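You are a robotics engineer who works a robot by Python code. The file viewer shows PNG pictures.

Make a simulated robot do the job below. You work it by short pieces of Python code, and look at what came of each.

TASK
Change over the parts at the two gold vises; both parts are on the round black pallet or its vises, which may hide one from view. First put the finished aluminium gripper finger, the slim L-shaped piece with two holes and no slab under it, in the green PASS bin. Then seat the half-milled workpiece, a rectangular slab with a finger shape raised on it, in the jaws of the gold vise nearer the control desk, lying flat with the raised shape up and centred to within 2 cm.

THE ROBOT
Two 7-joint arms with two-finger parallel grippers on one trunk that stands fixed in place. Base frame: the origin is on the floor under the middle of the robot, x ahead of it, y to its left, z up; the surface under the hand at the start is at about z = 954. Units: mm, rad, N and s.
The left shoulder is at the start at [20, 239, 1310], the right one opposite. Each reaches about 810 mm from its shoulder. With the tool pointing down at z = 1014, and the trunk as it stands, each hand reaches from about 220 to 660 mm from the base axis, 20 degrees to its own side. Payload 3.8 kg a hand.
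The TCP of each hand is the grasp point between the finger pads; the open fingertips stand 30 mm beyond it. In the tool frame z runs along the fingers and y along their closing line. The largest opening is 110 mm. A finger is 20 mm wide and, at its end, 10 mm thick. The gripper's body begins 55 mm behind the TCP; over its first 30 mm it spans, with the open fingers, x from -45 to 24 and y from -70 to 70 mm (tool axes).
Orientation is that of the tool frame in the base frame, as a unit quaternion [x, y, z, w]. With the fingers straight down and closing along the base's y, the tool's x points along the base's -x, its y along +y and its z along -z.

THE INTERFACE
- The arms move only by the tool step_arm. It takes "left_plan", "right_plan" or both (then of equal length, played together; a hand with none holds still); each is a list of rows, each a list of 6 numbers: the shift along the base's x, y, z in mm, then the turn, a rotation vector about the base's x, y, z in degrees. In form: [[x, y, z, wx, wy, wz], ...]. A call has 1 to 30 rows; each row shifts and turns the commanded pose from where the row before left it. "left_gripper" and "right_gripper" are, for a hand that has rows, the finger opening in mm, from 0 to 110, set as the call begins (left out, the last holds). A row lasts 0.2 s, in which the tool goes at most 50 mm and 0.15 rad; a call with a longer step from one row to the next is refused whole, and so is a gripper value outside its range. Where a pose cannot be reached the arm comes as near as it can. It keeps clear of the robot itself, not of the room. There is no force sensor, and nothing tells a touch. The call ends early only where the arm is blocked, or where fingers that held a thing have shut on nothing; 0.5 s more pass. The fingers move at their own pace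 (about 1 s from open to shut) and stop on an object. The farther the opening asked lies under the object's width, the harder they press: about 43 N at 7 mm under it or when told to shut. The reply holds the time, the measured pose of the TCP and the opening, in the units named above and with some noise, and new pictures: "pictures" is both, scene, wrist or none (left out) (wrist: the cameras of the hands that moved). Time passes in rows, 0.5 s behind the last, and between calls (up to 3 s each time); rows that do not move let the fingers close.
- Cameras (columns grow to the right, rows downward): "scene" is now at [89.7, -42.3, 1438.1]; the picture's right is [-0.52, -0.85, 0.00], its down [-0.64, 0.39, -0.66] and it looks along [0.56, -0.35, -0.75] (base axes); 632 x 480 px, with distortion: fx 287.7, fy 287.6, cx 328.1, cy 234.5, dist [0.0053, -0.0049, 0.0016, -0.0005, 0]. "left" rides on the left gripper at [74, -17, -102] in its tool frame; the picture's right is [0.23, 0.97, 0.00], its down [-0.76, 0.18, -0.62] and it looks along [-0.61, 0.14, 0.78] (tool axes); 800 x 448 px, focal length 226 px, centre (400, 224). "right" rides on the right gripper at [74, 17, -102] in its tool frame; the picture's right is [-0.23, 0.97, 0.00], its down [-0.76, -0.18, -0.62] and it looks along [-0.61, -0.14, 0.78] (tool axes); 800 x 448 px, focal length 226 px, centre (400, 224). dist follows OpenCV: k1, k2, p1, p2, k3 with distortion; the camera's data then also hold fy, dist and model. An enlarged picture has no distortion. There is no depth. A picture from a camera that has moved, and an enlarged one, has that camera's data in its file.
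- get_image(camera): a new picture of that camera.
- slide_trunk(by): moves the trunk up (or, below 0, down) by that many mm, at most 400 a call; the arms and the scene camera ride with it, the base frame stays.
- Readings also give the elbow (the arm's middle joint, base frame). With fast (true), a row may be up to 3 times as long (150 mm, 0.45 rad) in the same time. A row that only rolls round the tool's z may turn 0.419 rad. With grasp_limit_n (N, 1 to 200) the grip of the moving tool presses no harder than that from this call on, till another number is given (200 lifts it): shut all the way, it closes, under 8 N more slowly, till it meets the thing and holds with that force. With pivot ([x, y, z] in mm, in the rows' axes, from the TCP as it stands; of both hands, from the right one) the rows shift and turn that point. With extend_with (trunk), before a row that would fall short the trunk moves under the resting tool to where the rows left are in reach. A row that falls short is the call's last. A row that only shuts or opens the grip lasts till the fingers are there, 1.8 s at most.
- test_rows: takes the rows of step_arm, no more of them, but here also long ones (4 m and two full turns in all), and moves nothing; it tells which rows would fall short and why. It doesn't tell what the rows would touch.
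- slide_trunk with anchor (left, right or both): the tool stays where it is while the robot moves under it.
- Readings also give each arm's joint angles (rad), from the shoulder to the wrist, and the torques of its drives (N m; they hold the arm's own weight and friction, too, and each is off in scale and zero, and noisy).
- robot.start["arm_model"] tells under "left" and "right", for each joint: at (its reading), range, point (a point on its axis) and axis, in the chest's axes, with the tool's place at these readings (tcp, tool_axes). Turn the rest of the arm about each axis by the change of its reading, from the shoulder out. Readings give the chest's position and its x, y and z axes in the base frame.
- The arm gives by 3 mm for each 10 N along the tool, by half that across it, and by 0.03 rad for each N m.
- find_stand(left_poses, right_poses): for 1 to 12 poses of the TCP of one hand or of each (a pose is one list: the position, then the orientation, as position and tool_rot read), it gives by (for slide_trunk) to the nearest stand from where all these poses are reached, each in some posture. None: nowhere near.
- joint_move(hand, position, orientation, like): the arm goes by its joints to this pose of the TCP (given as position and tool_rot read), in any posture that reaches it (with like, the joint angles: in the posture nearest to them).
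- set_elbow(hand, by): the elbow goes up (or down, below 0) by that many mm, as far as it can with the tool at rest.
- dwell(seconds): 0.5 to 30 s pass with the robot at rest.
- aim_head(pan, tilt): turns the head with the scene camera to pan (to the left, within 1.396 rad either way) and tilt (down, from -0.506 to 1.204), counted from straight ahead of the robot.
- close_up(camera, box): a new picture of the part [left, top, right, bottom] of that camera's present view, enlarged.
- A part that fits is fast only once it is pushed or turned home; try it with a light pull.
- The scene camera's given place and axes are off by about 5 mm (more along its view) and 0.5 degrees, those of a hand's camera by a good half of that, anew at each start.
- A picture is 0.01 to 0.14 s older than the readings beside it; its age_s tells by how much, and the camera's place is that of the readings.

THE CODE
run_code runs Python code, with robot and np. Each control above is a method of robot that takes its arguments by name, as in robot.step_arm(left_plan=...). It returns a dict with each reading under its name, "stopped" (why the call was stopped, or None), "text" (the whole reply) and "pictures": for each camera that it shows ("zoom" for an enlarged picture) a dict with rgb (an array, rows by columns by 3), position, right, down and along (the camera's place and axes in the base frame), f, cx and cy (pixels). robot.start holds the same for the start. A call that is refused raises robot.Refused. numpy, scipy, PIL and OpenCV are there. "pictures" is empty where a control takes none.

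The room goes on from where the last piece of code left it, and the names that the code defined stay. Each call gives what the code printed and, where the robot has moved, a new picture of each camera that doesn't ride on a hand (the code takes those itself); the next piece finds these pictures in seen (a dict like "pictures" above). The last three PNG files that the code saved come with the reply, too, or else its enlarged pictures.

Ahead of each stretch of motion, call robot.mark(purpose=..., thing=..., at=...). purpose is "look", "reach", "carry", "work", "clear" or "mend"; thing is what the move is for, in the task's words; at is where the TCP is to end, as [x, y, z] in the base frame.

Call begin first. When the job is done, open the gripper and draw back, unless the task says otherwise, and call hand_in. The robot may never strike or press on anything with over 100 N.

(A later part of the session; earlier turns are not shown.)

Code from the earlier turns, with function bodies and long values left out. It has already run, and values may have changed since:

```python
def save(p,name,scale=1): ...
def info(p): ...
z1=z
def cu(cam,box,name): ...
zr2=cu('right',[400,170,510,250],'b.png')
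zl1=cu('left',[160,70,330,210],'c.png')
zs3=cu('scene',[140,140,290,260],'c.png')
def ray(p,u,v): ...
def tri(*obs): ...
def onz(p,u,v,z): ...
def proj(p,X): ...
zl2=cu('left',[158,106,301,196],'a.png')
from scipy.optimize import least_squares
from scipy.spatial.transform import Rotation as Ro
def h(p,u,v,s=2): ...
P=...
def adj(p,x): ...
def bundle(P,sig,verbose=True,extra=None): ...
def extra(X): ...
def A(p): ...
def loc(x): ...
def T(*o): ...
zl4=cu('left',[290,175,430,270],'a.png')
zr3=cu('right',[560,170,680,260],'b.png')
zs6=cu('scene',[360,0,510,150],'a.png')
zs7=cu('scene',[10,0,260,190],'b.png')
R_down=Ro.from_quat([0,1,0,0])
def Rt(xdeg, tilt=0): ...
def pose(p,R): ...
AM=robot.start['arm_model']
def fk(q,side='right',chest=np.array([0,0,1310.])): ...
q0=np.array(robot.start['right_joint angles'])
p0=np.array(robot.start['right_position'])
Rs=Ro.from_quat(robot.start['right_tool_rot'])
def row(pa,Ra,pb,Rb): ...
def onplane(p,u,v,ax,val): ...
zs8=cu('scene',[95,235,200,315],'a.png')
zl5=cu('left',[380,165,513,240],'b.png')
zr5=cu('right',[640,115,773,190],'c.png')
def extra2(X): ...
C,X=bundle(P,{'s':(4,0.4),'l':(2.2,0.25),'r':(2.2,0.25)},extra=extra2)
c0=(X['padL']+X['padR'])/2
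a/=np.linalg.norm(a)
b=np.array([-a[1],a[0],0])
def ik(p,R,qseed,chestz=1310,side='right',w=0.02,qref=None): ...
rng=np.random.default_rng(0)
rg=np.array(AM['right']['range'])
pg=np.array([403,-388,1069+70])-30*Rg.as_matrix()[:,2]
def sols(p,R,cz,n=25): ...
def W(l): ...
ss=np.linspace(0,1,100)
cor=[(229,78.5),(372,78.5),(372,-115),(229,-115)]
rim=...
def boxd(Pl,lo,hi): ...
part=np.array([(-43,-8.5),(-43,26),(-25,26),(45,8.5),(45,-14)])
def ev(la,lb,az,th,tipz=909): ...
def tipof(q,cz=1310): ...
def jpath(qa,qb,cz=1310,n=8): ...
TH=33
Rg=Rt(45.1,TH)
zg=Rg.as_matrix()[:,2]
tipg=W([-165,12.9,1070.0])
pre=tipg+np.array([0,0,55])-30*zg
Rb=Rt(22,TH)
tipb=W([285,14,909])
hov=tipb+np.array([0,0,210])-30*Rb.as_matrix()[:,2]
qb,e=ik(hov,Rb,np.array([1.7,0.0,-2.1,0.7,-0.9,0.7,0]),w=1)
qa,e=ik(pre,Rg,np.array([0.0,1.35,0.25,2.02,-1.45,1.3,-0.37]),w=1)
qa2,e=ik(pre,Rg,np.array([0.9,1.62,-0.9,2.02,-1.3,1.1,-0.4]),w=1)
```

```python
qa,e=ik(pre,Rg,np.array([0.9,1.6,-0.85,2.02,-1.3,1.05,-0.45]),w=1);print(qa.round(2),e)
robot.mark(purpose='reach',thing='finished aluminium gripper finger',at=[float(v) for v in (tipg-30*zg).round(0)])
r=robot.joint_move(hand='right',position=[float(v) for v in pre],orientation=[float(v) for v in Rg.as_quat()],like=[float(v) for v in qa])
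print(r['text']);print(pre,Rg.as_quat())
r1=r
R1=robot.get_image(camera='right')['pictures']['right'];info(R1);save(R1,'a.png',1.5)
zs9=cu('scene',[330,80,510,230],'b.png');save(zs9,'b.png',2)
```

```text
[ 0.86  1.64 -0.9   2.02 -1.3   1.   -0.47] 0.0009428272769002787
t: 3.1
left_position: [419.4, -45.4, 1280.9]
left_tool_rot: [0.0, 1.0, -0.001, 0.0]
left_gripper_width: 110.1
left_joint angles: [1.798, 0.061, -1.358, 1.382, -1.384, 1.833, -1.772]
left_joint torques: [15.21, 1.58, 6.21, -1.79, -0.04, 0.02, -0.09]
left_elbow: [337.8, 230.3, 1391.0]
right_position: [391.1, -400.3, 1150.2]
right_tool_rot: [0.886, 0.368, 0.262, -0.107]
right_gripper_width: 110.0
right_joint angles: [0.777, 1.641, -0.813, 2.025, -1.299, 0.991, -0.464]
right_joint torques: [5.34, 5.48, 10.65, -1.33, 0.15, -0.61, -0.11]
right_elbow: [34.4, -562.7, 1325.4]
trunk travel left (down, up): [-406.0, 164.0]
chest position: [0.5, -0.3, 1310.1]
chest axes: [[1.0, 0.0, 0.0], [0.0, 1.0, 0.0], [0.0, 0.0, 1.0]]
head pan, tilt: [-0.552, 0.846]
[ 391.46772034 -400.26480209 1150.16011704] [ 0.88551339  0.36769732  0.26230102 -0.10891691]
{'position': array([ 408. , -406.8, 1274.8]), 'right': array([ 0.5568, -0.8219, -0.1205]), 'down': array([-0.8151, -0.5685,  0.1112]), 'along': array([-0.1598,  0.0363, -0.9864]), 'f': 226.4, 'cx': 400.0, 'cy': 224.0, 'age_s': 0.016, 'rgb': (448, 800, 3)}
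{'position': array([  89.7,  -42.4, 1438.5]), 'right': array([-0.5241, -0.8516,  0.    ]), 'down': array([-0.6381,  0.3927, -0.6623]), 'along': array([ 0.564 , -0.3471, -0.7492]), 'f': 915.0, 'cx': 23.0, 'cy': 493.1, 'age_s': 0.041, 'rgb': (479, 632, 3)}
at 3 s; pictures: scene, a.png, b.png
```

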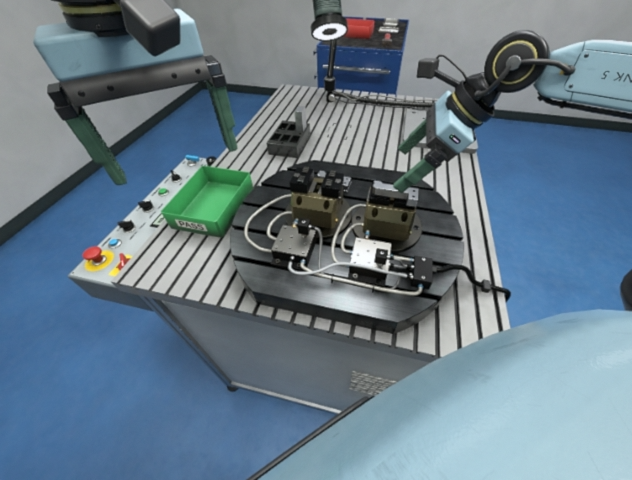

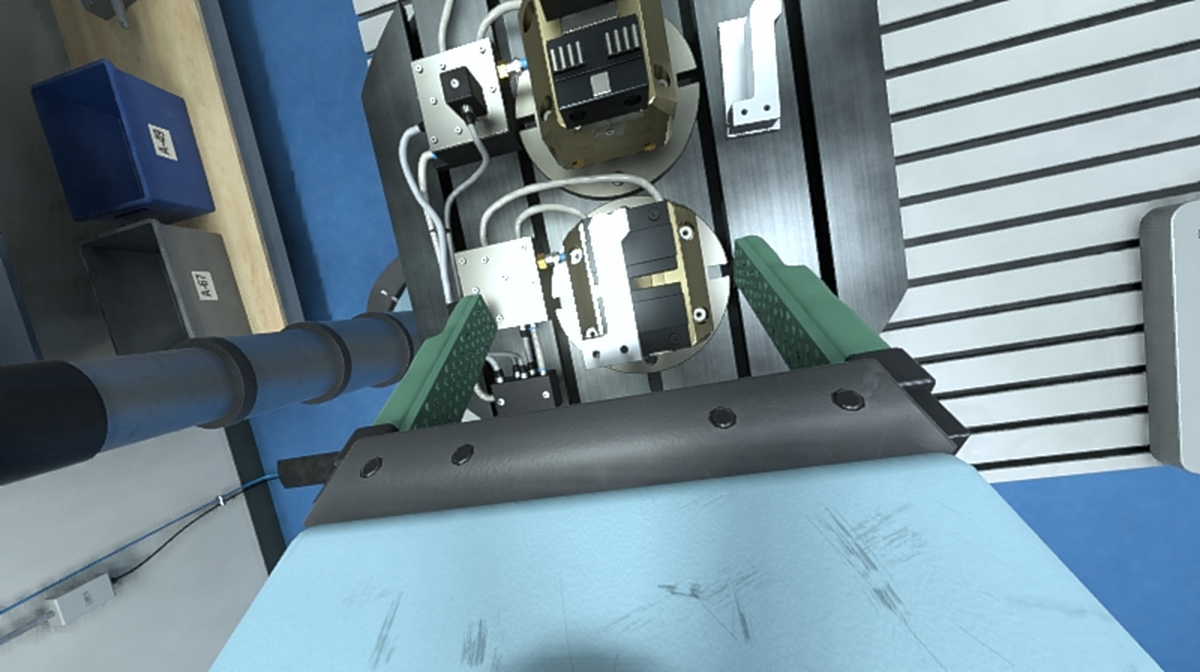

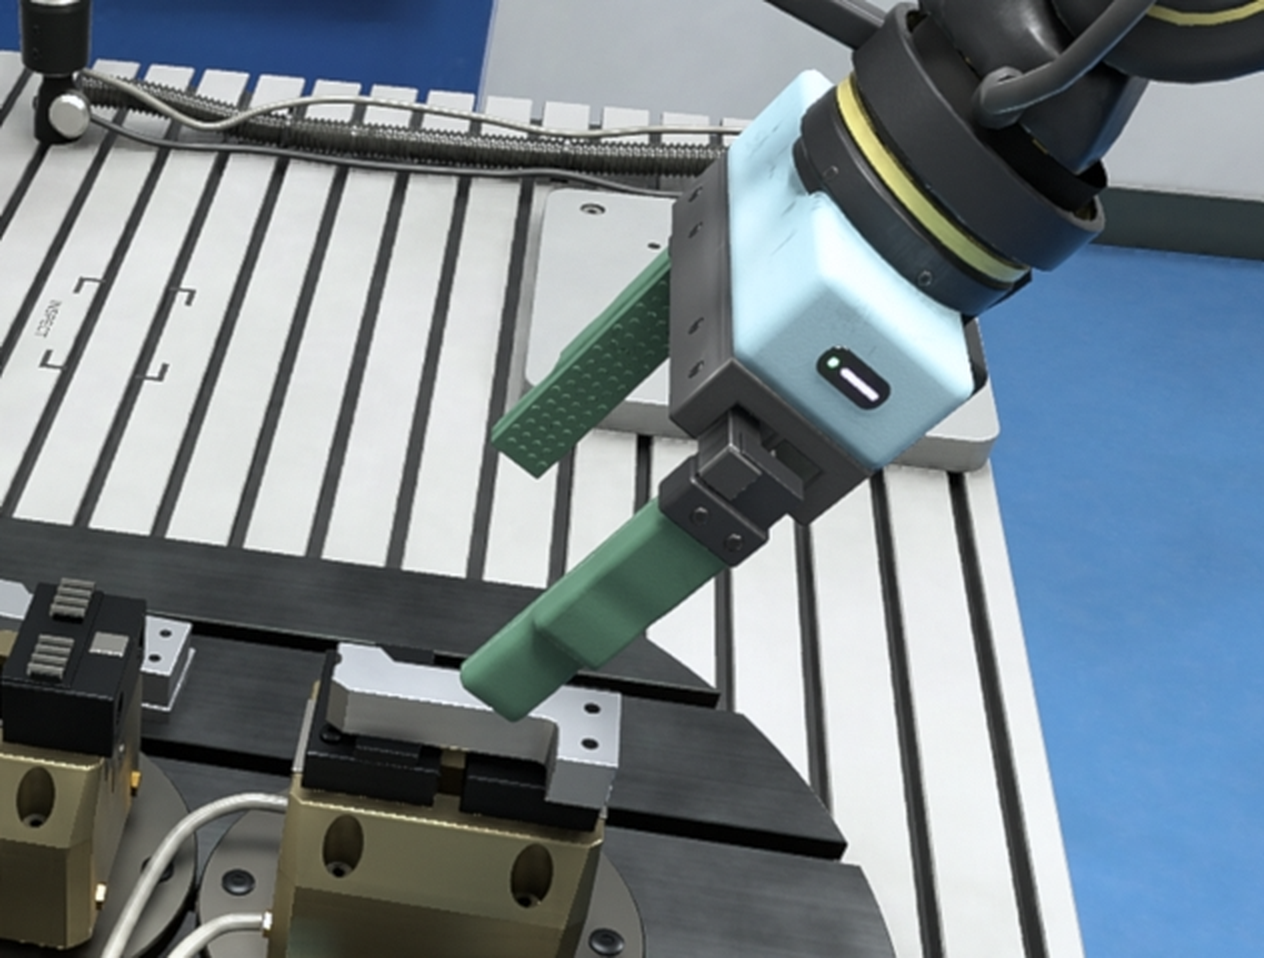

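```python
zs9['cam']='s'
zr6=cu('right',[340,125,500,255],'a.png');save(zr6,'a.png',2)
zr7=cu('right',[350,0,540,100],'b.png');save(zr7,'b.png',2)
for p in (R1,zr6,zr7): p['cam']='r1'
for n in ['fA','fB','fc_far','fc_near','ftip','ftip2','ftip3']: print(n,(proj(zr6,X[n])*2+.5).round(0))
for n in ['sA','sB','sc_far','sc_near','padR','iRn1_out','iRf4_out','slab_near','slab_far']: print(n,(proj(zr7,X[n])*2+.5).round(0))
for sx in(-10,10):
  for sy in (-55,55):
    print(sx,sy,(proj(A(zs9),pre+Rg.apply([sx,sy,30]))*2+.5).round(0),(proj(A(zs6),p0+Rs.apply([sx,sy,30]))*2+.5).round(0),(proj(A(zs7),np.array([419.4,-45,1281.3])+R_down.apply([sx,sy,30]))*2+.5).round(0))
```

```text
{'position': array([ 408. , -406.8, 1274.8]), 'right': array([ 0.5568, -0.8219, -0.1205]), 'down': array([-0.8151, -0.5685,  0.1112]), 'along': array([-0.1598,  0.0363, -0.9864]), 'f': 780.2, 'cx': 331.1, 'cy': 341.2, 'age_s': 0.016, 'rgb': (448, 800, 3)}
{'position': array([ 408. , -406.8, 1274.8]), 'right': array([ 0.5568, -0.8219, -0.1205]), 'down': array([-0.8151, -0.5685,  0.1112]), 'along': array([-0.1598,  0.0363, -0.9864]), 'f': 953.2, 'cx': 210.5, 'cy': 943.2, 'age_s': 0.016, 'rgb': (448, 800, 3)}
fA [757. 728.]
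fB [627. 750.]
fc_far [840. 780.]
fc_near [577. 824.]
ftip [758.  72.]
ftip2 [778. 179.]
ftip3 [738. 228.]
sA [1349.  585.]
sB [1222.  608.]
sc_far [1422.  636.]
sc_near [1162.  682.]
padR [397. 440.]
iRn1_out [144. 364.]
iRf4_out [607. 224.]
slab_near [1132.  749.]
slab_far [1421.  699.]
-10 -55 [520. 699.] [622. 775.] [1086.  727.]
-10 55 [542. 479.] [323. 880.] [599. 868.]
10 -55 [465. 658.] [674. 804.] [1113.  765.]
10 55 [494. 441.] [372. 914.] [611. 916.]
at 3 s; pictures: a.png, b.png
```

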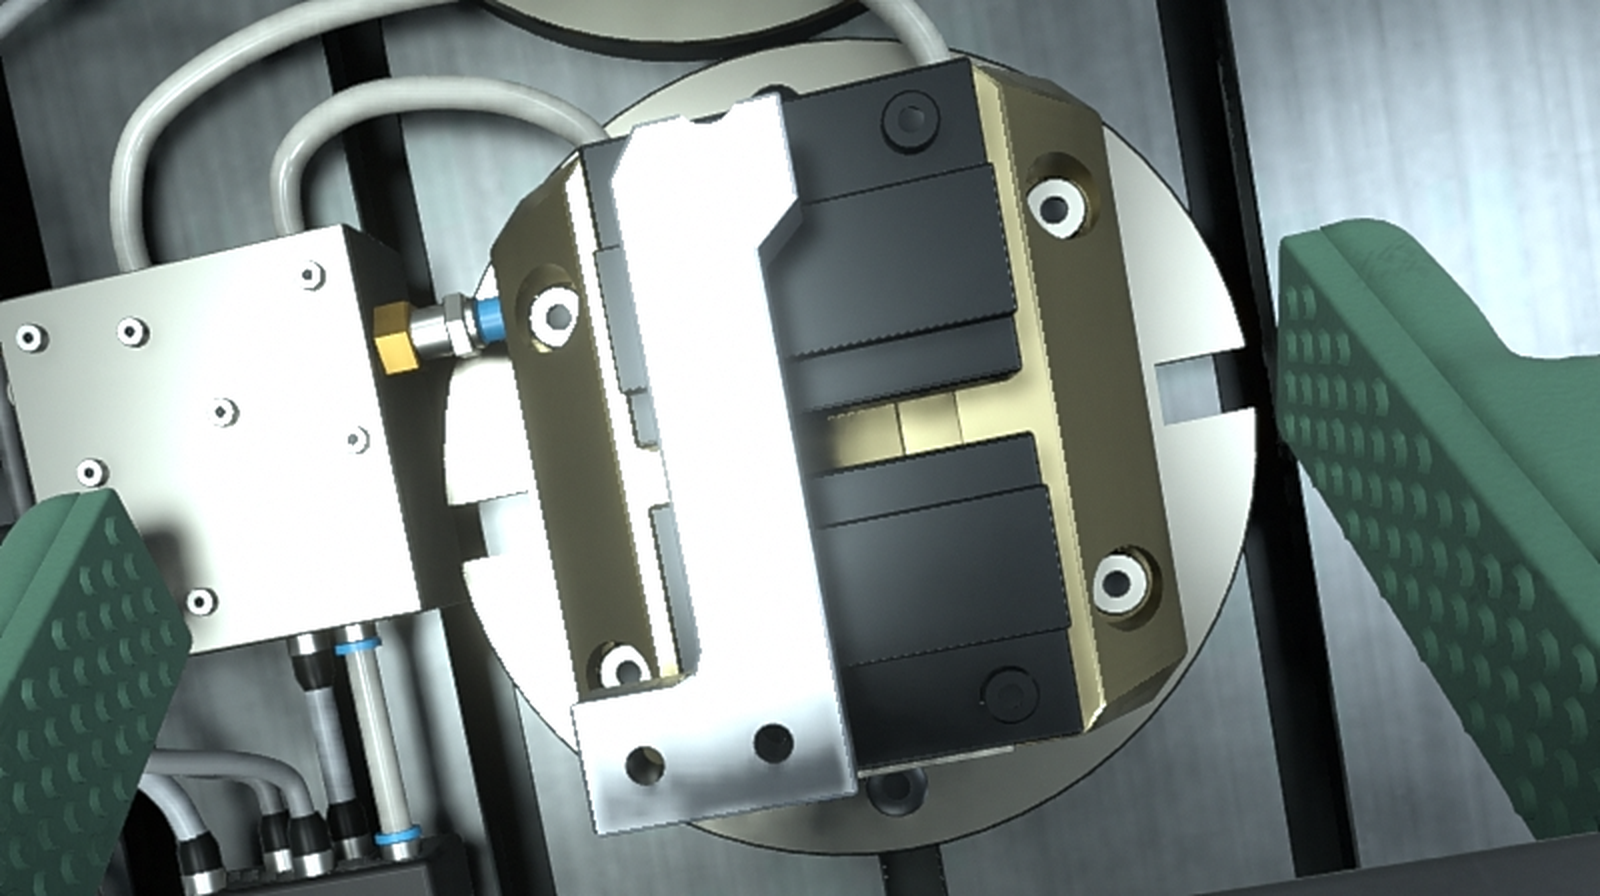

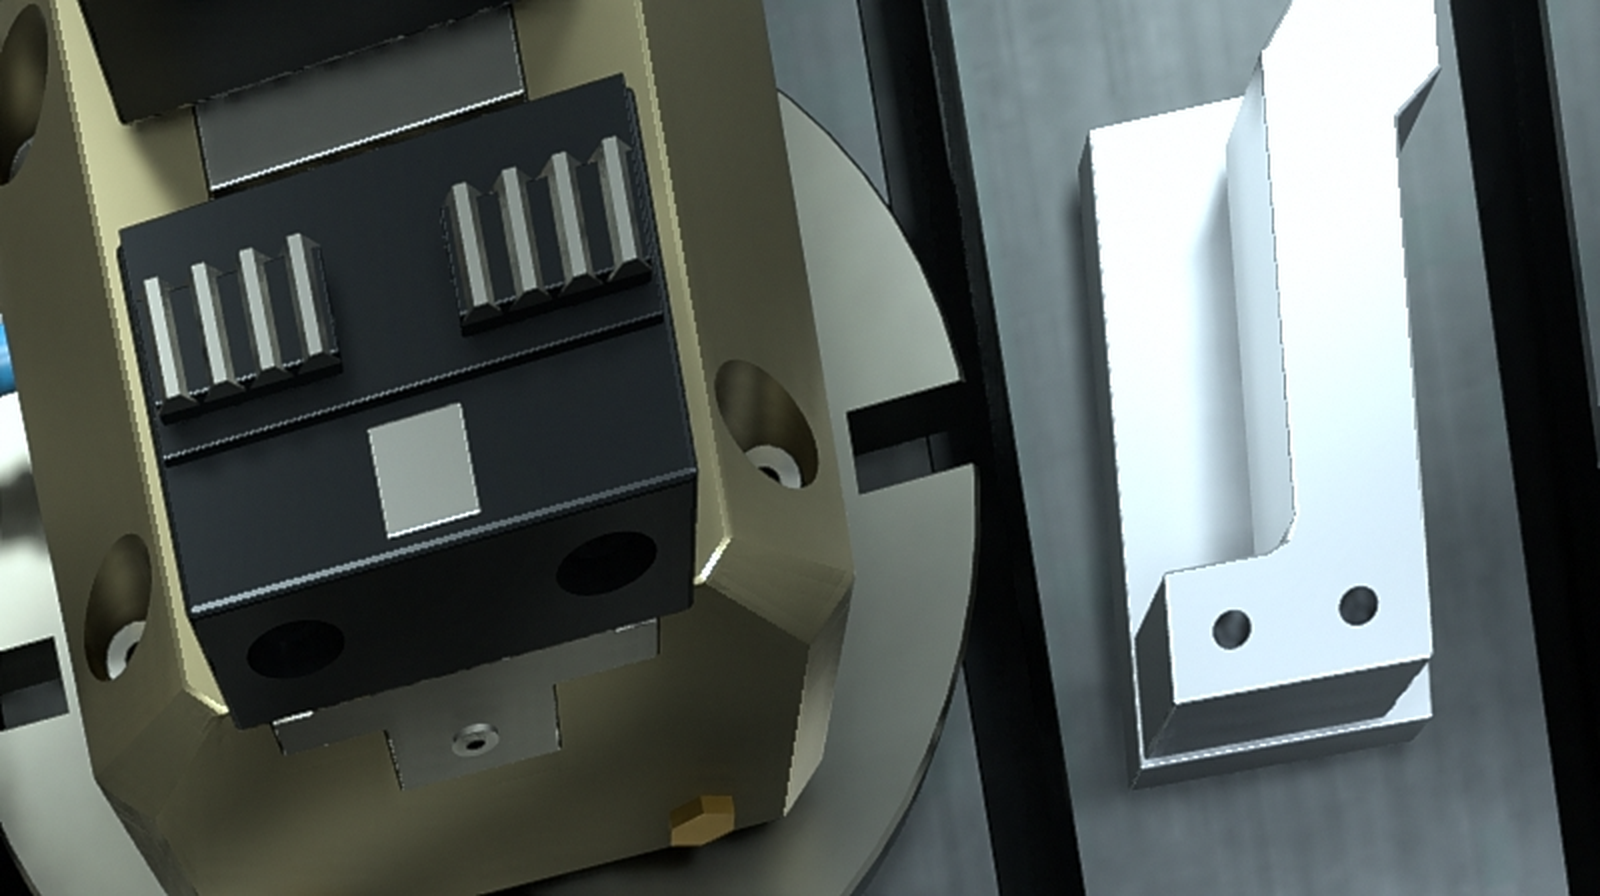

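```python
add={'fA':h(zr6,773,743),'fB':h(zr6,645,765),'fc_far':h(zr6,857,793),'fc_near':h(zr6,596,835),'fc_nearin':h(zr6,572,704),'ftip':h(zr6,779,93),'ftip2':h(zr6,799,198),'ftip3':h(zr6,758,248),'ftip4':h(zr6,612,183),'v2boltL':h(zr6,558,316),'v2boltR':h(zr6,627,673),
'sA':h(zr7,1358,605),'sB':h(zr7,1232,629),'sc_far':h(zr7,1432,655),'sc_near':h(zr7,1175,704),'slab_near':h(zr7,1140,768),'slab_far':h(zr7,1431,716),'stip2':h(zr7,1439,68),'stip4':h(zr7,1262,52),'padR':h(zr7,424,470),'iRn1_out':h(zr7,169,402),'iRf4_out':h(zr7,638,259),'iRn1_in':h(zr7,144,281),'iRf4_in':h(zr7,617,137),'jR_in_far':h(zr7,623,73),'jR_in_near':h(zr7,121,230)}
for k,v in add.items(): P[k].append(v)
P['slab3']=[(zr2,478,264),h(zr7,1089,130)]
P['stip3']=[(zr2,377,336),h(zr7,1395,117),h(zl2,660,748)]
# fingertip anchors
anch={}
def anchor(n,Xw,obs): P[n]=obs; anch[n]=np.array(Xw)
anchor('k1',pre+Rg.apply([10,55,30]),[h(zr6,1281,238),h(zs9,491,440)])
anchor('k2',pre+Rg.apply([-10,55,30]),[h(zr6,1279,437),h(zs9,540,478)])
anchor('k3',pre+Rg.apply([10,-55,30]),[h(zr6,113,486),h(zs9,463,659)])
def extra3(X):
    r=extra2(X)
    z=np.array([X[k][2] for k in('slab_far','slab_near','slab3')]);r+=list((z-z.mean())/0.3)
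    for n in anch: r+=list((X[n]-anch[n])/0.8)
    return r
C,X=bundle(P,{'s':(4,0.4),'l':(2.2,0.25),'r':(2.2,0.25),'r1':(2.2,0.25)},extra=extra3)
c0=(X['padL']+X['padR'])/2; a=X['padL']-X['padR']; a[2]=0; a/=np.linalg.norm(a); b=np.array([-a[1],a[0],0])
print(c0,np.degrees(np.arctan2(a[1],a[0])))
for n in ['t0','fA','fc_far','fc_near','ftip3','ftip4','sA','sc_far','sc_near','stip3','stip4','stip','slab_far','slab_near','slab3','padL','jR_in_far','jR_in_near','iRn1_in','iRf4_in','iLn1_in','iLf4_in']:
    e=[np.linalg.norm(proj(A(p),X[n])-[u,v]).round(1) for p,u,v in P[n]]
    print(f"{n:15s}",X[n].round(1),loc(X[n]),np.array(e))
for n in anch: print(n,(X[n]-anch[n]).round(1))
pgr=tipg-30*zg
print(robot.test_rows(right_plan=[row(pre,Rg,pgr,Rg),row(pgr,Rg,pre,Rg),row(pre,Rg,hov,Rb)],left_plan=[[0]*6,[0]*6,[-20,220,0,0,0,0]])['text'])
```

```text
s [2.2 0.3 0.3] [-0.05 -0.42 -0.02]
l [ 0.6 -0.7 -2.6] [ 0.2  -0.01  0.15]
r [-2.  -1.3  0.5] [ 0.07 -0.12 -0.07]
r1 [0.2 3.1 1.6] [-0.18  0.04 -0.01]
[ 528.24578307 -281.78353356 1065.0422184 ] 45.08647842553602
t0              [640.1 185.2 898.1] [409.7 250.5 898.1] [0.4 0.4 0.1]
fA              [ 377.6 -413.1 1077.3] [-199.4   13.9 1077.3] [0.3 0.4 0.6]
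fc_far          [ 378.3 -425.6 1077.2] [-207.7    4.6 1077.2] [0.6 0.7 0.2]
fc_near         [ 353.9 -401.2 1077.2] [-207.7   39.2 1077.2] [0.7 0.5 0.8]
ftip3           [ 427.8 -376.2 1077.1] [-137.8    4.5 1077.1] [0.5 1.6 0.7 0.3]
ftip4           [ 424.3 -356.  1077.1] [-125.9   21.2 1077.1] [1.3 1.2 0.3 1.4]
sA              [ 584.3 -400.7  977.6] [ -44.7 -123.7  977.6] [0.2 0.4 0.5 0.3]
sc_far          [ 584.1 -413.1  977.6] [ -53.6 -132.3  977.6] [0.2 0.4 0.3 0.3]
sc_near         [ 561.3 -387.   977.5] [-51.2 -97.7 977.5] [0.4 0.5 0.9]
stip3           [ 636.8 -367.3  977.3] [  16.1 -137.3  977.3] [1.  1.  0.9]
stip4           [ 634.5 -347.   977.4] [  28.8 -121.3  977.4] [1.  0.5 0.2 0.3]
stip            [ 653.8 -360.   977.5] [  33.3 -144.1  977.5] [0.1 0.3 0.4]
slab_far        [ 587.7 -418.8  959.7] [ -55.  -138.8  959.7] [0.4 0.3 0.3]
slab_near       [ 560.5 -387.3  959.7] [-52.  -97.4 959.7] [0.5 0.7 0.6]
slab3           [ 627.7 -328.5  959.7] [  37.2 -103.4  959.7] [0.9 0.4]
padL            [ 560.3 -249.6 1065.1] [  45.5   -0.  1065.1] [0.1 0.1]
jR_in_far       [ 536.2 -311.1 1065.9] [ -15.1  -26.4 1065.9] [0.4 0.2 0.2]
jR_in_near      [ 498.8 -274.  1065.6] [ -15.3   26.4 1065.6] [0.9 1.2 2. ]
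iRn1_in         [ 494.2 -281.9 1070.9] [ -24.1   24.1 1070.9] [0.4 1.9 0.9]
iRf4_in         [ 528.4 -315.8 1070.4] [ -23.9  -24.1 1070.4] [0.7 1.  0.7]
iLn1_in         [ 528.7 -248.4 1070.6] [  24.    23.2 1070.6] [0.2 0.2]
iLf4_in         [ 562.1 -281.7 1070.5] [  24.   -23.9 1070.5] [0.3 0.3]
k1 [0.3 0.  0. ]
k2 [ 0.1 -0.3 -0.1]
k3 [-0.4  0.3  0. ]
every row is in reach
at 3 s; pictures: scene
```

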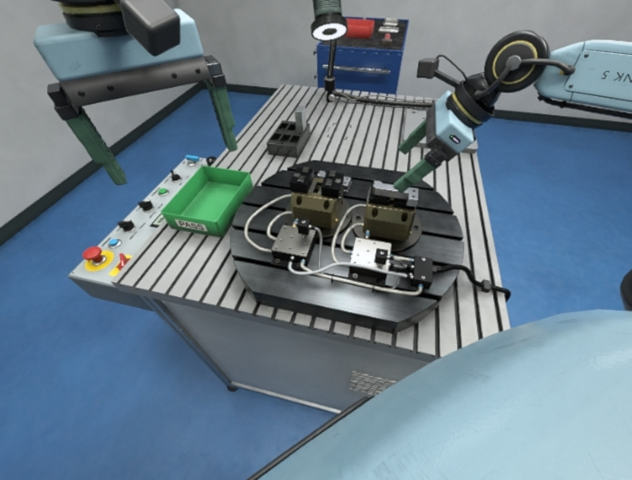

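```python
from scipy.spatial.transform import Slerp
from scipy.interpolate import PchipInterpolator
cur=[pre.copy(),Rg]
def rows_from(ps,Rs_,start):
    out=[];pa,Ra=start
    for p,R in zip(ps,Rs_): out.append(row(pa,Ra,p,R));pa,Ra=p,R
    return out
def ease(n): s=np.arange(1,n+1)/n; return s*s*(3-2*s)
def line(p,R,n,start=None):
    start=start or cur;s=ease(n);sl=Slerp([0,1],Ro.concatenate([start[1],R]))
    return rows_from([start[0]+(np.array(p)-start[0])*k for k in s],[sl(k) for k in s],start)
def show(r):
    print('stopped',r['stopped'],'t',r['t'])
    for k in('right_position','right_tool_rot','right_gripper_width','right_joint angles','right_joint torques','right_elbow','chest position'): print(k,r[k])
    print('cmd',cur[0].round(1),'err',(np.array(r['right_position'])-cur[0]).round(1),'rot err',np.degrees((Ro.from_quat(r['right_tool_rot'])*cur[1].inv()).as_rotvec()).round(2))
    ex=[l for l in r['text'].split('\n') if not l.startswith(('t:','left_','right_','trunk','chest','head'))]
    if ex: print(ex)
def play(rows,**kw):
    r=robot.step_arm(right_plan=rows,**kw)
    for w in rows:
        cur[0]=cur[0]+np.array(w[:3]);cur[1]=Ro.from_rotvec(np.radians(w[3:]))*cur[1]
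    show(r);return r
def F(v): return [float(round(x,1)) for x in v]
tipg=W([-165,13.1,1068.5]);pgr=tipg-30*zg
robot.mark(purpose='reach',thing='finished aluminium gripper finger',at=F(pgr))
r=play(line(pgr,Rg,5),right_gripper=36)
assert r['stopped'] is None and np.linalg.norm(np.array(r['right_position'])-pgr)<3
r=play([[0]*6],right_gripper=0)
zz=cu('right',[300,100,540,270],'a.png');save(zz,'a.png',1.5);zg1=zz
zz=cu('scene',[345,150,450,230],'b.png');save(zz,'b.png',1.5)
```

```text
stopped None t 4.4
right_position [391.2, -399.2, 1092.7]
right_tool_rot [0.884, 0.371, 0.263, -0.11]
right_gripper_width 35.6
right_joint angles [0.688, 1.62, -0.902, 2.005, -1.349, 0.836, -0.518]
right_joint torques [5.64, 6.58, 10.3, -0.54, 0.12, -0.8, -0.01]
right_elbow [39.3, -561.6, 1314.1]
chest position [0.4, -0.4, 1310.1]
cmd [ 390.9 -401.  1093.7] err [ 0.3  1.8 -1. ] rot err [ 0.06 -0.11  0.42]
["right joints allow a turn about the tool's z of: [3.491, -2.443]"]
stopped None t 5.2
right_position [391.1, -399.3, 1092.8]
right_tool_rot [0.884, 0.371, 0.263, -0.11]
right_gripper_width 16.3
right_joint angles [0.688, 1.62, -0.902, 2.005, -1.349, 0.836, -0.518]
right_joint torques [5.59, 6.24, 9.9, -0.56, 0.17, -0.61, -0.04]
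right_elbow [39.3, -561.6, 1314.1]
chest position [0.4, -0.3, 1310.1]
cmd [ 390.9 -401.  1093.7] err [ 0.2  1.7 -0.9] rot err [ 0.06 -0.11  0.42]
["right joints allow a turn about the tool's z of: [3.491, -2.443]"]
{'position': array([ 406.5, -409.1, 1217.7]), 'right': array([ 0.5583, -0.8203, -0.1235]), 'down': array([-0.8143, -0.5704,  0.1075]), 'along': array([-0.1586,  0.0406, -0.9866]), 'f': 596.6, 'cx': 347.3, 'cy': 326.8, 'age_s': 0.036, 'rgb': (448, 800, 3)}
{'position': array([  89.7,  -42.3, 1438.5]), 'right': array([-0.5241, -0.8516,  0.    ]), 'down': array([-0.6381,  0.3927, -0.6623]), 'along': array([ 0.5641, -0.3472, -0.7492]), 'f': 1718.8, 'cx': -98.9, 'cy': 505.8, 'age_s': 0.027, 'rgb': (479, 632, 3)}
at 5 s; pictures: scene, a.png, b.png
```

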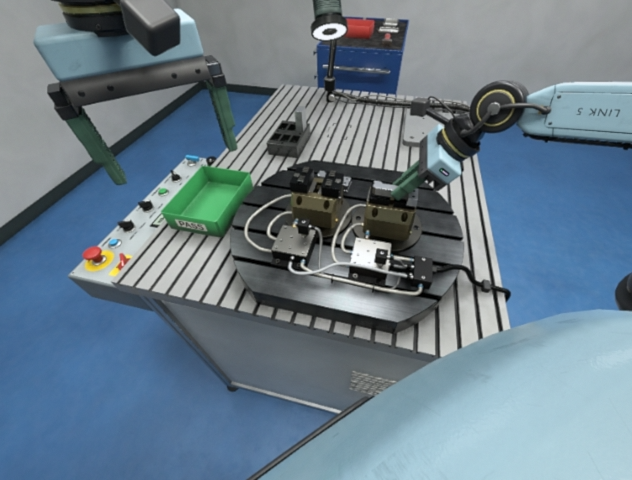

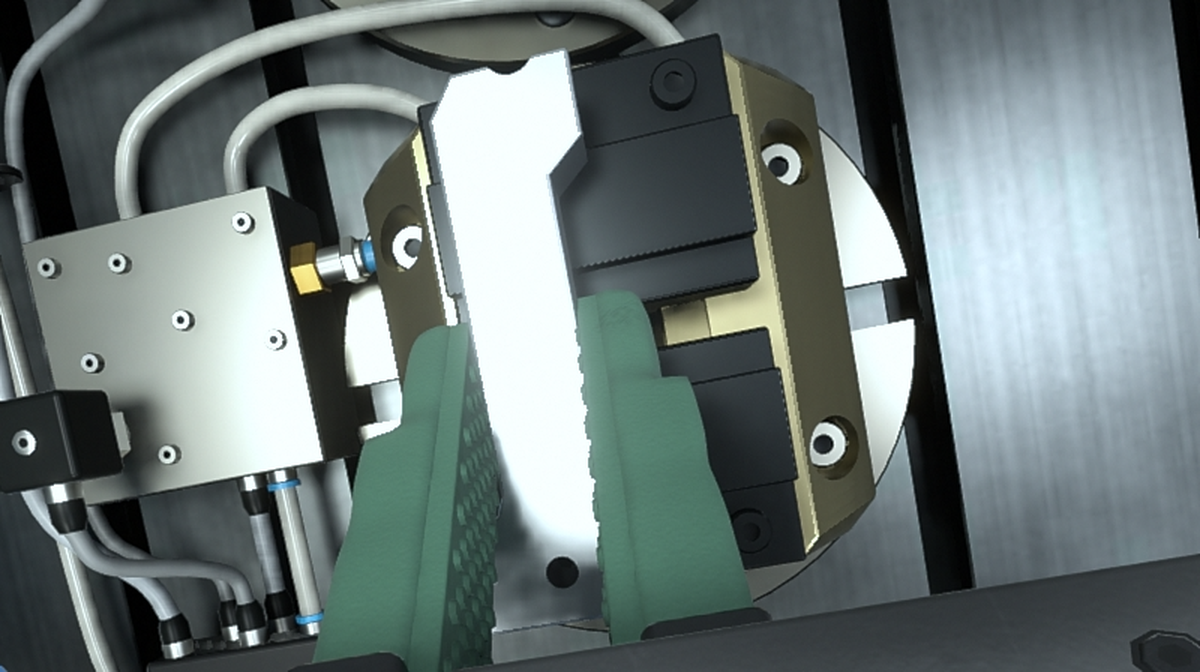

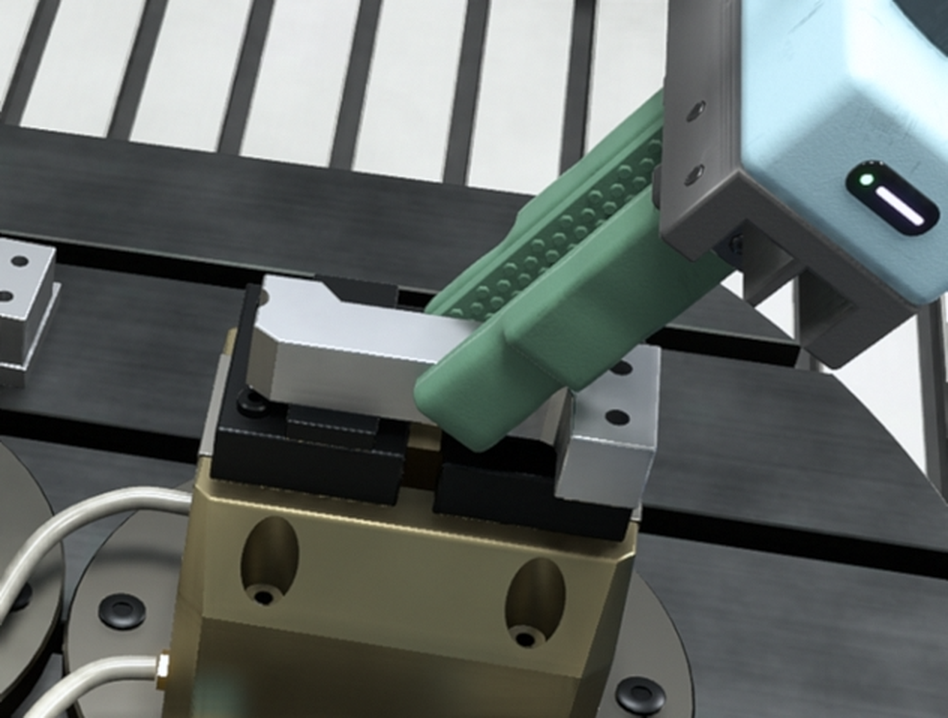

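```python
rim=np.array([W([cor[i][0]*(1-s)+cor[(i+1)%4][0]*s,cor[i][1]*(1-s)+cor[(i+1)%4][1]*s,958.5]) for i in range(4) for s in ss])
for c in [(286,18,22),(286,16,20),(286,20,25),(285,16,15)]: print(c,{k:float(v) for k,v in ev(*c,33,908).items()})
def bez(ctrl,R1_,n,start=None,rot_win=(0.1,1.0)):
    start=start or cur
    from math import comb
    Cc=np.array([start[0]]+[np.array(c,float) for c in ctrl]);m=len(Cc)-1;u=np.linspace(0,1,400)
    pts=sum(comb(m,i)*((u**i)*(1-u)**(m-i))[:,None]*Cc[i] for i in range(m+1))
    L=np.r_[0,np.cumsum(np.linalg.norm(np.diff(pts,axis=0),axis=1))];L/=L[-1]
    s=ease(n);ps=[np.array([np.interp(k,L,pts[:,j]) for j in range(3)]) for k in s]
    t=np.clip((np.arange(1,n+1)/n-rot_win[0])/(rot_win[1]-rot_win[0]),0,1);t=0.5*t+0.5*t*t*(3-2*t)
    sl=Slerp([0,1],Ro.concatenate([start[1],R1_]));Rr=[sl(k) for k in t]
    return rows_from(ps,Rr,start),ps,Rr
def chk(rows):
    w=np.array(rows);print('max step',np.linalg.norm(w[:,:3],axis=1).max().round(1),np.radians(np.linalg.norm(w[:,3:],axis=1).max()).round(3))
Rb=Rt(20,TH);zb=Rb.as_matrix()[:,2];tipb=W([286,17,908]);pb=tipb-30*zb;hov=pb+[0,0,212]
rows,ps,Rr=bez([cur[0]+[0,0,80],cur[0]+[0,0,85],hov+[-120,-110,15],hov],Rb,17,rot_win=(0.2,1));chk(rows)
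for p,R in zip(ps,Rr): print(loc(p+R.apply([0,0,30])))
lrows=line(np.array([-25.,220,0]),R_down,10,start=[np.zeros(3),R_down])+[[0.]*6]*7
tt=robot.test_rows(right_plan=rows,left_plan=lrows)['text'];print(tt)
if tt.startswith('every row'):
    robot.mark(purpose='carry',thing='finished aluminium gripper finger',at=F(pb))
    r=play(rows,left_plan=lrows);print(r['left_position'],r['left_elbow'])
    R2=robot.get_image(camera='right')['pictures']['right'];info(R2);save(R2,'a.png',2)
```

```text
(286, 18, 22) {'reach': 600.0, 'wz': 1093.0, 'wall': 12.1, 'body': 7.7, 'bump55': 2.0, 'bump75': 21.4}
(286, 16, 20) {'reach': 601.0, 'wz': 1093.0, 'wall': 12.5, 'body': 7.7, 'bump55': 0.9, 'bump75': 20.2}
(286, 20, 25) {'reach': 600.0, 'wz': 1093.0, 'wall': 11.7, 'body': 7.7, 'bump55': 3.6, 'bump75': 23.2}
(285, 16, 15) {'reach': 599.0, 'wz': 1093.0, 'wall': 12.5, 'body': 7.7, 'bump55': -0.8, 'bump75': 19.2}
max step 44.1 0.04
[-165.    13.1 1073.5]
[-164.7   13.1 1087.6]
[-160.6   13.4 1109.3]
[-140.5   14.3 1128.9]
[-107.4   15.7 1137.3]
[ -69.    17.1 1140.1]
[ -27.4   18.4 1140.3]
[  15.9   19.5 1139. ]
[  59.9   20.3 1136.9]
[ 103.1   20.8 1134.3]
[ 144.5   21.  1131.5]
[ 182.8   20.8 1128.7]
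[ 216.9   20.2 1126. ]
[ 245.4   19.4 1123.6]
[ 267.2   18.4 1121.7]
[ 281.2   17.5 1120.5]
[ 286.   17. 1120.]
every row is in reach
stopped None t 9.2
right_position [701.7, -72.8, 1144.8]
right_tool_rot [0.944, 0.167, 0.279, -0.047]
right_gripper_width 16.3
right_joint angles [1.395, 0.089, -1.084, 0.733, -2.169, 1.182, 0.222]
right_joint torques [17.32, -1.18, 6.52, 2.38, -0.08, -1.04, -0.11]
right_elbow [341.2, -241.5, 1264.4]
chest position [-0.3, -1.0, 1311.4]
cmd [ 702.8  -72.8 1145.2] err [-1.1  0.  -0.4] rot err [-0.28  0.02 -0.01]
["left joints allow a turn about the tool's z of: [1.047, -5.411]", "right joints allow a turn about the tool's z of: [2.967, -3.316]"]
[395.1, 175.7, 1280.1] [261.4, 432.1, 1397.5]
{'position': array([ 713.8,  -86.5, 1269.5]), 'right': array([ 0.1544, -0.9808, -0.1192]), 'down': array([-0.9796, -0.1676,  0.1105]), 'along': array([-0.1284,  0.0997, -0.9867]), 'f': 226.4, 'cx': 400.0, 'cy': 224.0, 'age_s': 0.039, 'rgb': (448, 800, 3)}
at 9 s; pictures: scene, a.png
```

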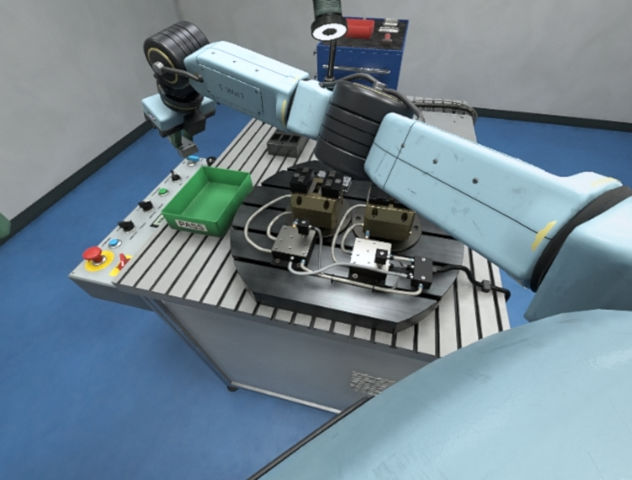

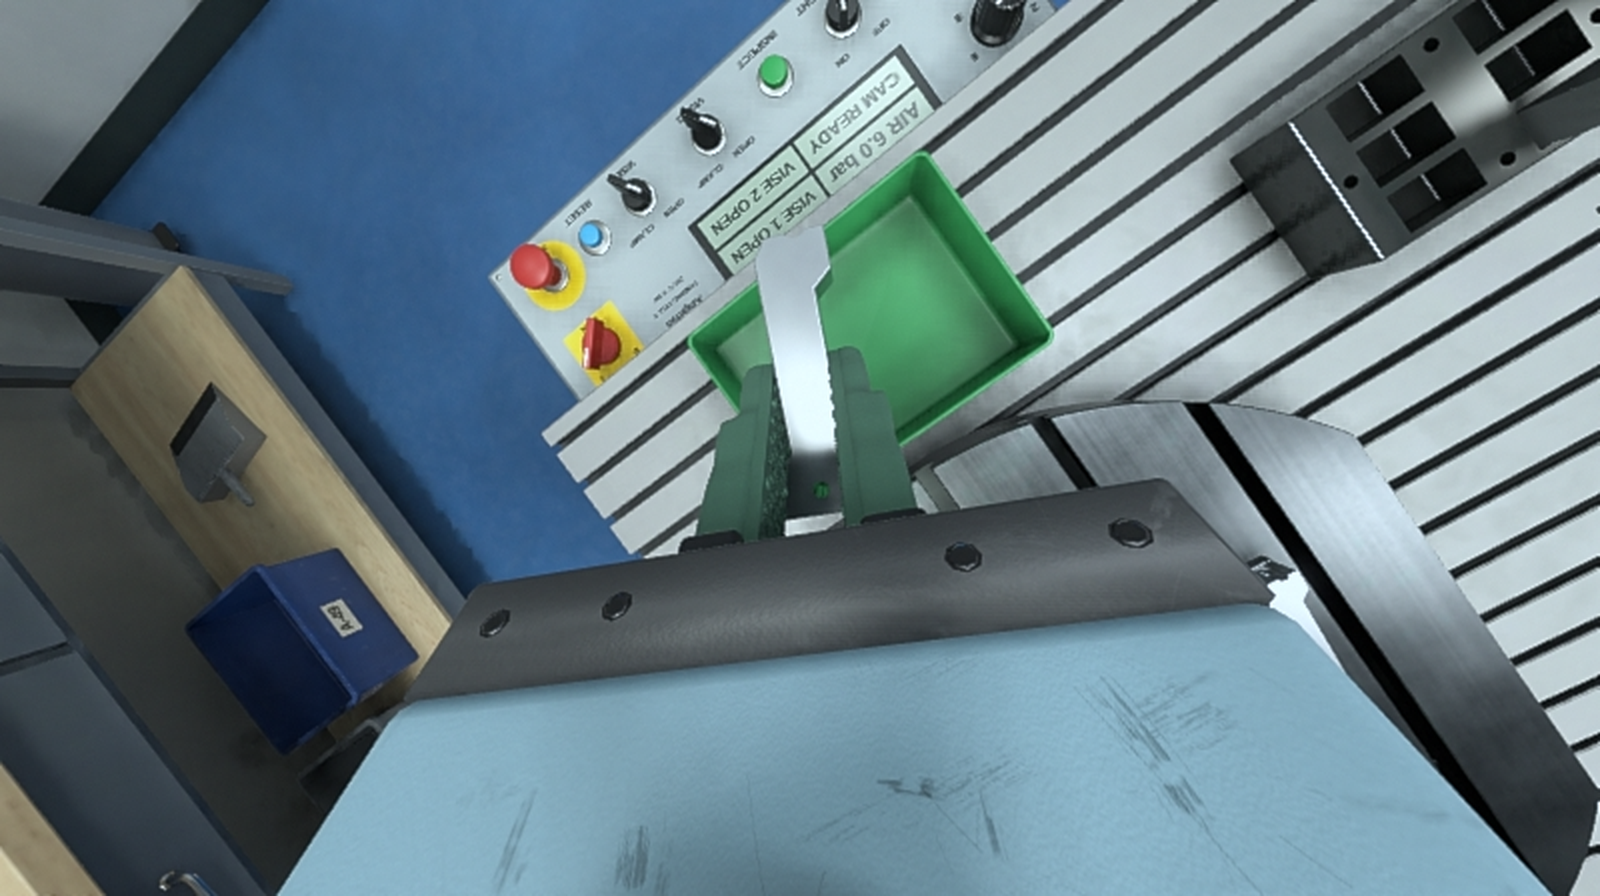

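```python
print('solenoid1',T((z1,127,264),(zl1,512,132)))
print('solenoid2',T((z1,416,378),h(zg1,24,442,1.5)) if zg1.update(cam='r1') is None else 0)
print('valve1 top',T((z1,60,285),(zl1,601,209)))
q=np.array(r['right_joint angles'])
def segd(p,A_,B_):
    d=B_-A_;t=np.clip((p-A_)@d/(d@d),0,1);return np.linalg.norm(p-A_-t*d)
obs={'sol1':T((z1,127,264),(zl1,512,132))[0],'jaw corner':W([52.5,27,1065]),'jaw corner far':W([52.5,-27,1065]),'insert':W([35,24,1071])}
for dz in (120,150):
    qq,e=ik(pb,Rb,q,1310-dz,w=1);_,_,pts=fk(qq,'right',np.array([0,0,1310-dz]));print(dz,qq.round(2),e,'elbow',pts[3].round(0),'dist',np.linalg.norm(pts[5]-pts[1]).round(0),{k:round(segd(v,pts[3],pts[5])) for k,v in obs.items()})
print([loc(onz(*h(R2,u,v),958.5)) for u,v in[(687,340),(924,149),(1056,333)]])
zz=cu('scene',[120,0,440,240],'a.png');save(zz,'a.png',2)
```

```text
solenoid1 (array([ 458.2, -209.3, 1030.8]), [0.0, 0.0])
solenoid2 (array([ 317.7, -295.9, 1025.4]), [0.3, 0.3])
valve1 top (array([ 498.8, -183.9,  991.7]), [0.3, 0.3])
120 [ 1.27  0.05 -1.11  0.63 -2.2   1.01  0.19] 0.0023675238720632166 elbow [ 333. -230. 1107.] dist 608.0 {'sol1': 77, 'jaw corner': 89, 'jaw corner far': 137, 'insert': 96}
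150 [ 1.31  0.08 -1.1   0.69 -2.19  1.07  0.21] 0.0009470143053554233 elbow [ 336. -237. 1088.] dist 604.0 {'sol1': 65, 'jaw corner': 84, 'jaw corner far': 134, 'insert': 91}
[array([370.8,  77.5, 958.5]), array([ 370.7, -118.2,  958.5]), array([ 228. , -119.3,  958.5])]
{'position': array([  89.7,  -42.7, 1439. ]), 'right': array([-0.5241, -0.8516, -0.0002]), 'down': array([-0.6381,  0.3929, -0.6622]), 'along': array([ 0.5641, -0.3469, -0.7493]), 'f': 566.9, 'cx': 410.8, 'cy': 466.2, 'age_s': 0.03, 'rgb': (479, 632, 3)}
at 9 s; pictures: a.png
```

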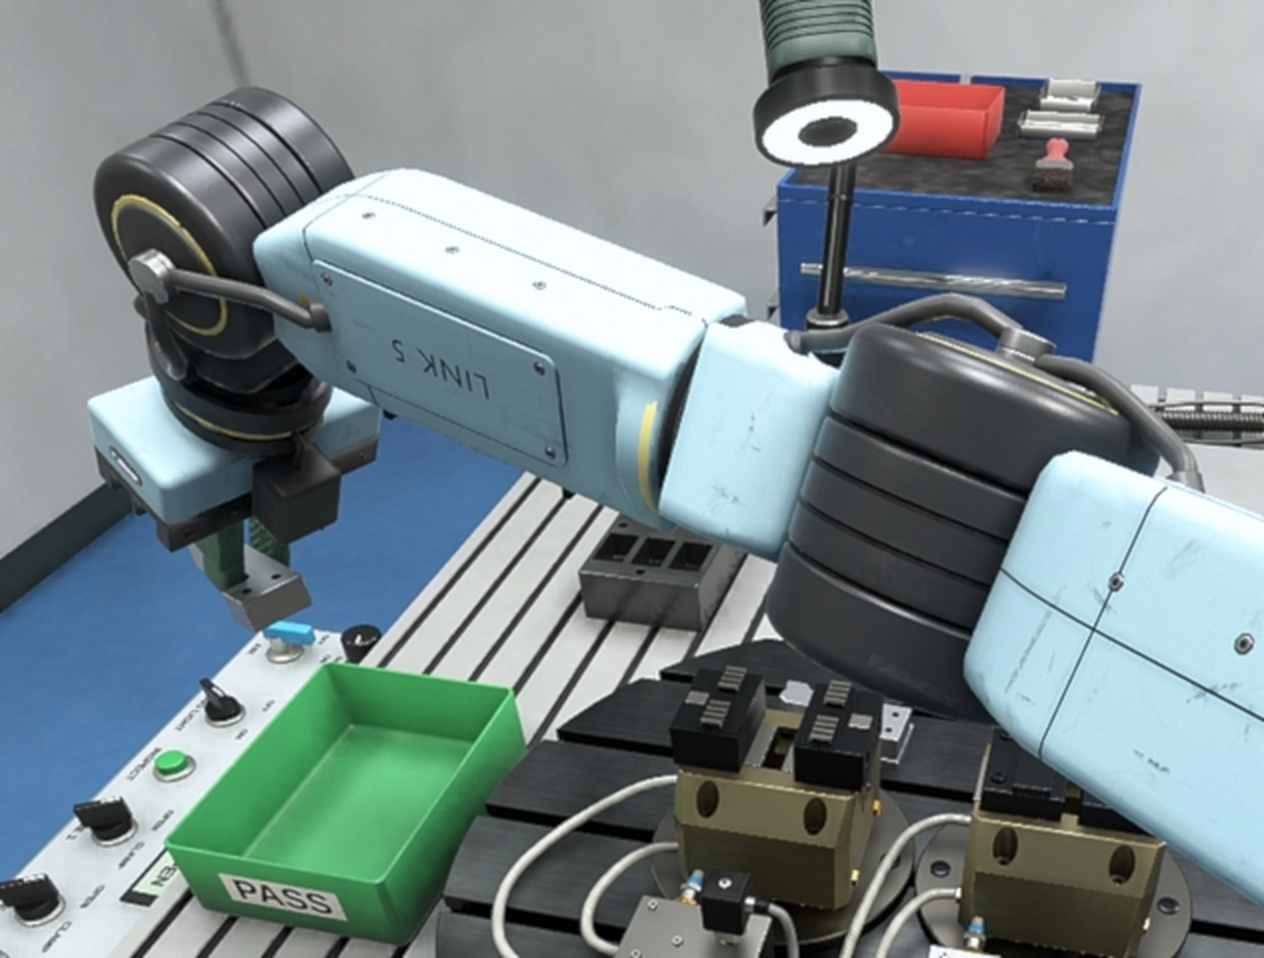

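```python
zz['cam']='s';pm=np.array(r['right_position']);Rm=Ro.from_quat(r['right_tool_rot'])
def ontool(p,u,v,ax,val,pm,Rm):
    o,d=ray(p,u,v);o=Rm.inv().apply(o-pm);d=Rm.inv().apply(d);return (o+d*(val-o[ax])/d[ax]).round(1)
for uv in [(278,487),(340,468),(284,541),(336,521)]: print(ontool(*h(A(zz),*uv),0,-45,pm,Rm))
for uv in [(171,552),(376,460)]: print(ontool(*h(A(zz),*uv),0,-23,pm,Rm))
for uv in [(252,633),(312,606)]: print(loc(onz(*h(A(zz),*uv),pm[2]-32.5)))
for uv in [(238,604),(301,577)]: print(loc(onz(*h(A(zz),*uv),pm[2]-15.6)))
```

```text
[ -45.   -18.6 -104.6]
[-45.   13.1 -98.7]
[-45.  -14.9 -64.1]
[-45.   13.5 -60.5]
[-23.  -55.1 -55.3]
[-23.   55.2 -54.9]
[ 259.4   59.6 1112.3]
[ 242.6   30.1 1112.3]
[ 259.8   60.  1129.2]
[ 242.5   30.2 1129.2]
at 9 s; pictures: none, as the robot has not moved
```

```python
robot.mark(purpose='carry',thing='finished aluminium gripper finger',at=F(pb))
r=robot.set_elbow(hand='right',by=65);show(r)
assert r['stopped'] is None and r['right_elbow'][2]>1300
r=robot.slide_trunk(by=-140);cur[0]=cur[0]+[0,0,-140];show(r)
print(robot.test_rows(right_plan=line(pb,Rb,6))['text'])
R3=robot.get_image(camera='right')['pictures']['right'];info(R3);save(R3,'a.png',2)
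zz=cu('scene',[130,90,290,210],'b.png');save(zz,'b.png',2);zz['cam']='s'
```

```text
stopped None t 10.7
right_position [701.7, -72.4, 1145.0]
right_tool_rot [0.944, 0.168, 0.279, -0.049]
right_gripper_width 16.3
right_joint angles [1.656, 0.12, -1.836, 0.737, -1.491, 0.911, 0.305]
right_joint torques [16.59, -0.66, 7.38, -2.53, -0.29, -0.8, -0.11]
right_elbow [344.5, -246.1, 1329.0]
chest position [0.0, 0.5, 1309.0]
cmd [ 702.8  -72.8 1145.2] err [-1.1  0.4 -0.2] rot err [-0.09  0.05  0.16]
stopped None t 13.1
right_position [702.9, -73.8, 1007.3]
right_tool_rot [0.944, 0.168, 0.278, -0.048]
right_gripper_width 16.3
right_joint angles [1.649, 0.12, -1.82, 0.731, -1.504, 0.916, 0.302]
right_joint torques [16.46, -0.74, 6.79, -2.79, -0.25, -1.01, -0.09]
right_elbow [340.5, -251.0, 1189.6]
chest position [-0.7, 0.2, 1171.0]
cmd [ 702.8  -72.8 1005.2] err [ 0.1 -1.   2.1] rot err [-0.22  0.14  0.13]
every row is in reach
{'position': array([ 713.6,  -86.9, 1132.6]), 'right': array([ 0.1548, -0.9804, -0.1216]), 'down': array([-0.9796, -0.1684,  0.1097]), 'along': array([-0.128 ,  0.1021, -0.9865]), 'f': 226.4, 'cx': 400.0, 'cy': 224.0, 'age_s': 0.025, 'rgb': (448, 800, 3)}
{'position': array([  89.6,  -42.4, 1299.2]), 'right': array([-0.5241, -0.8516, -0.0001]), 'down': array([-0.638 ,  0.3927, -0.6624]), 'along': array([ 0.5642, -0.3472, -0.7491]), 'f': 1137.4, 'cx': 782.3, 'cy': 574.0, 'age_s': 0.05, 'rgb': (479, 632, 3)}
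at 13 s; pictures: scene, a.png, b.png
```

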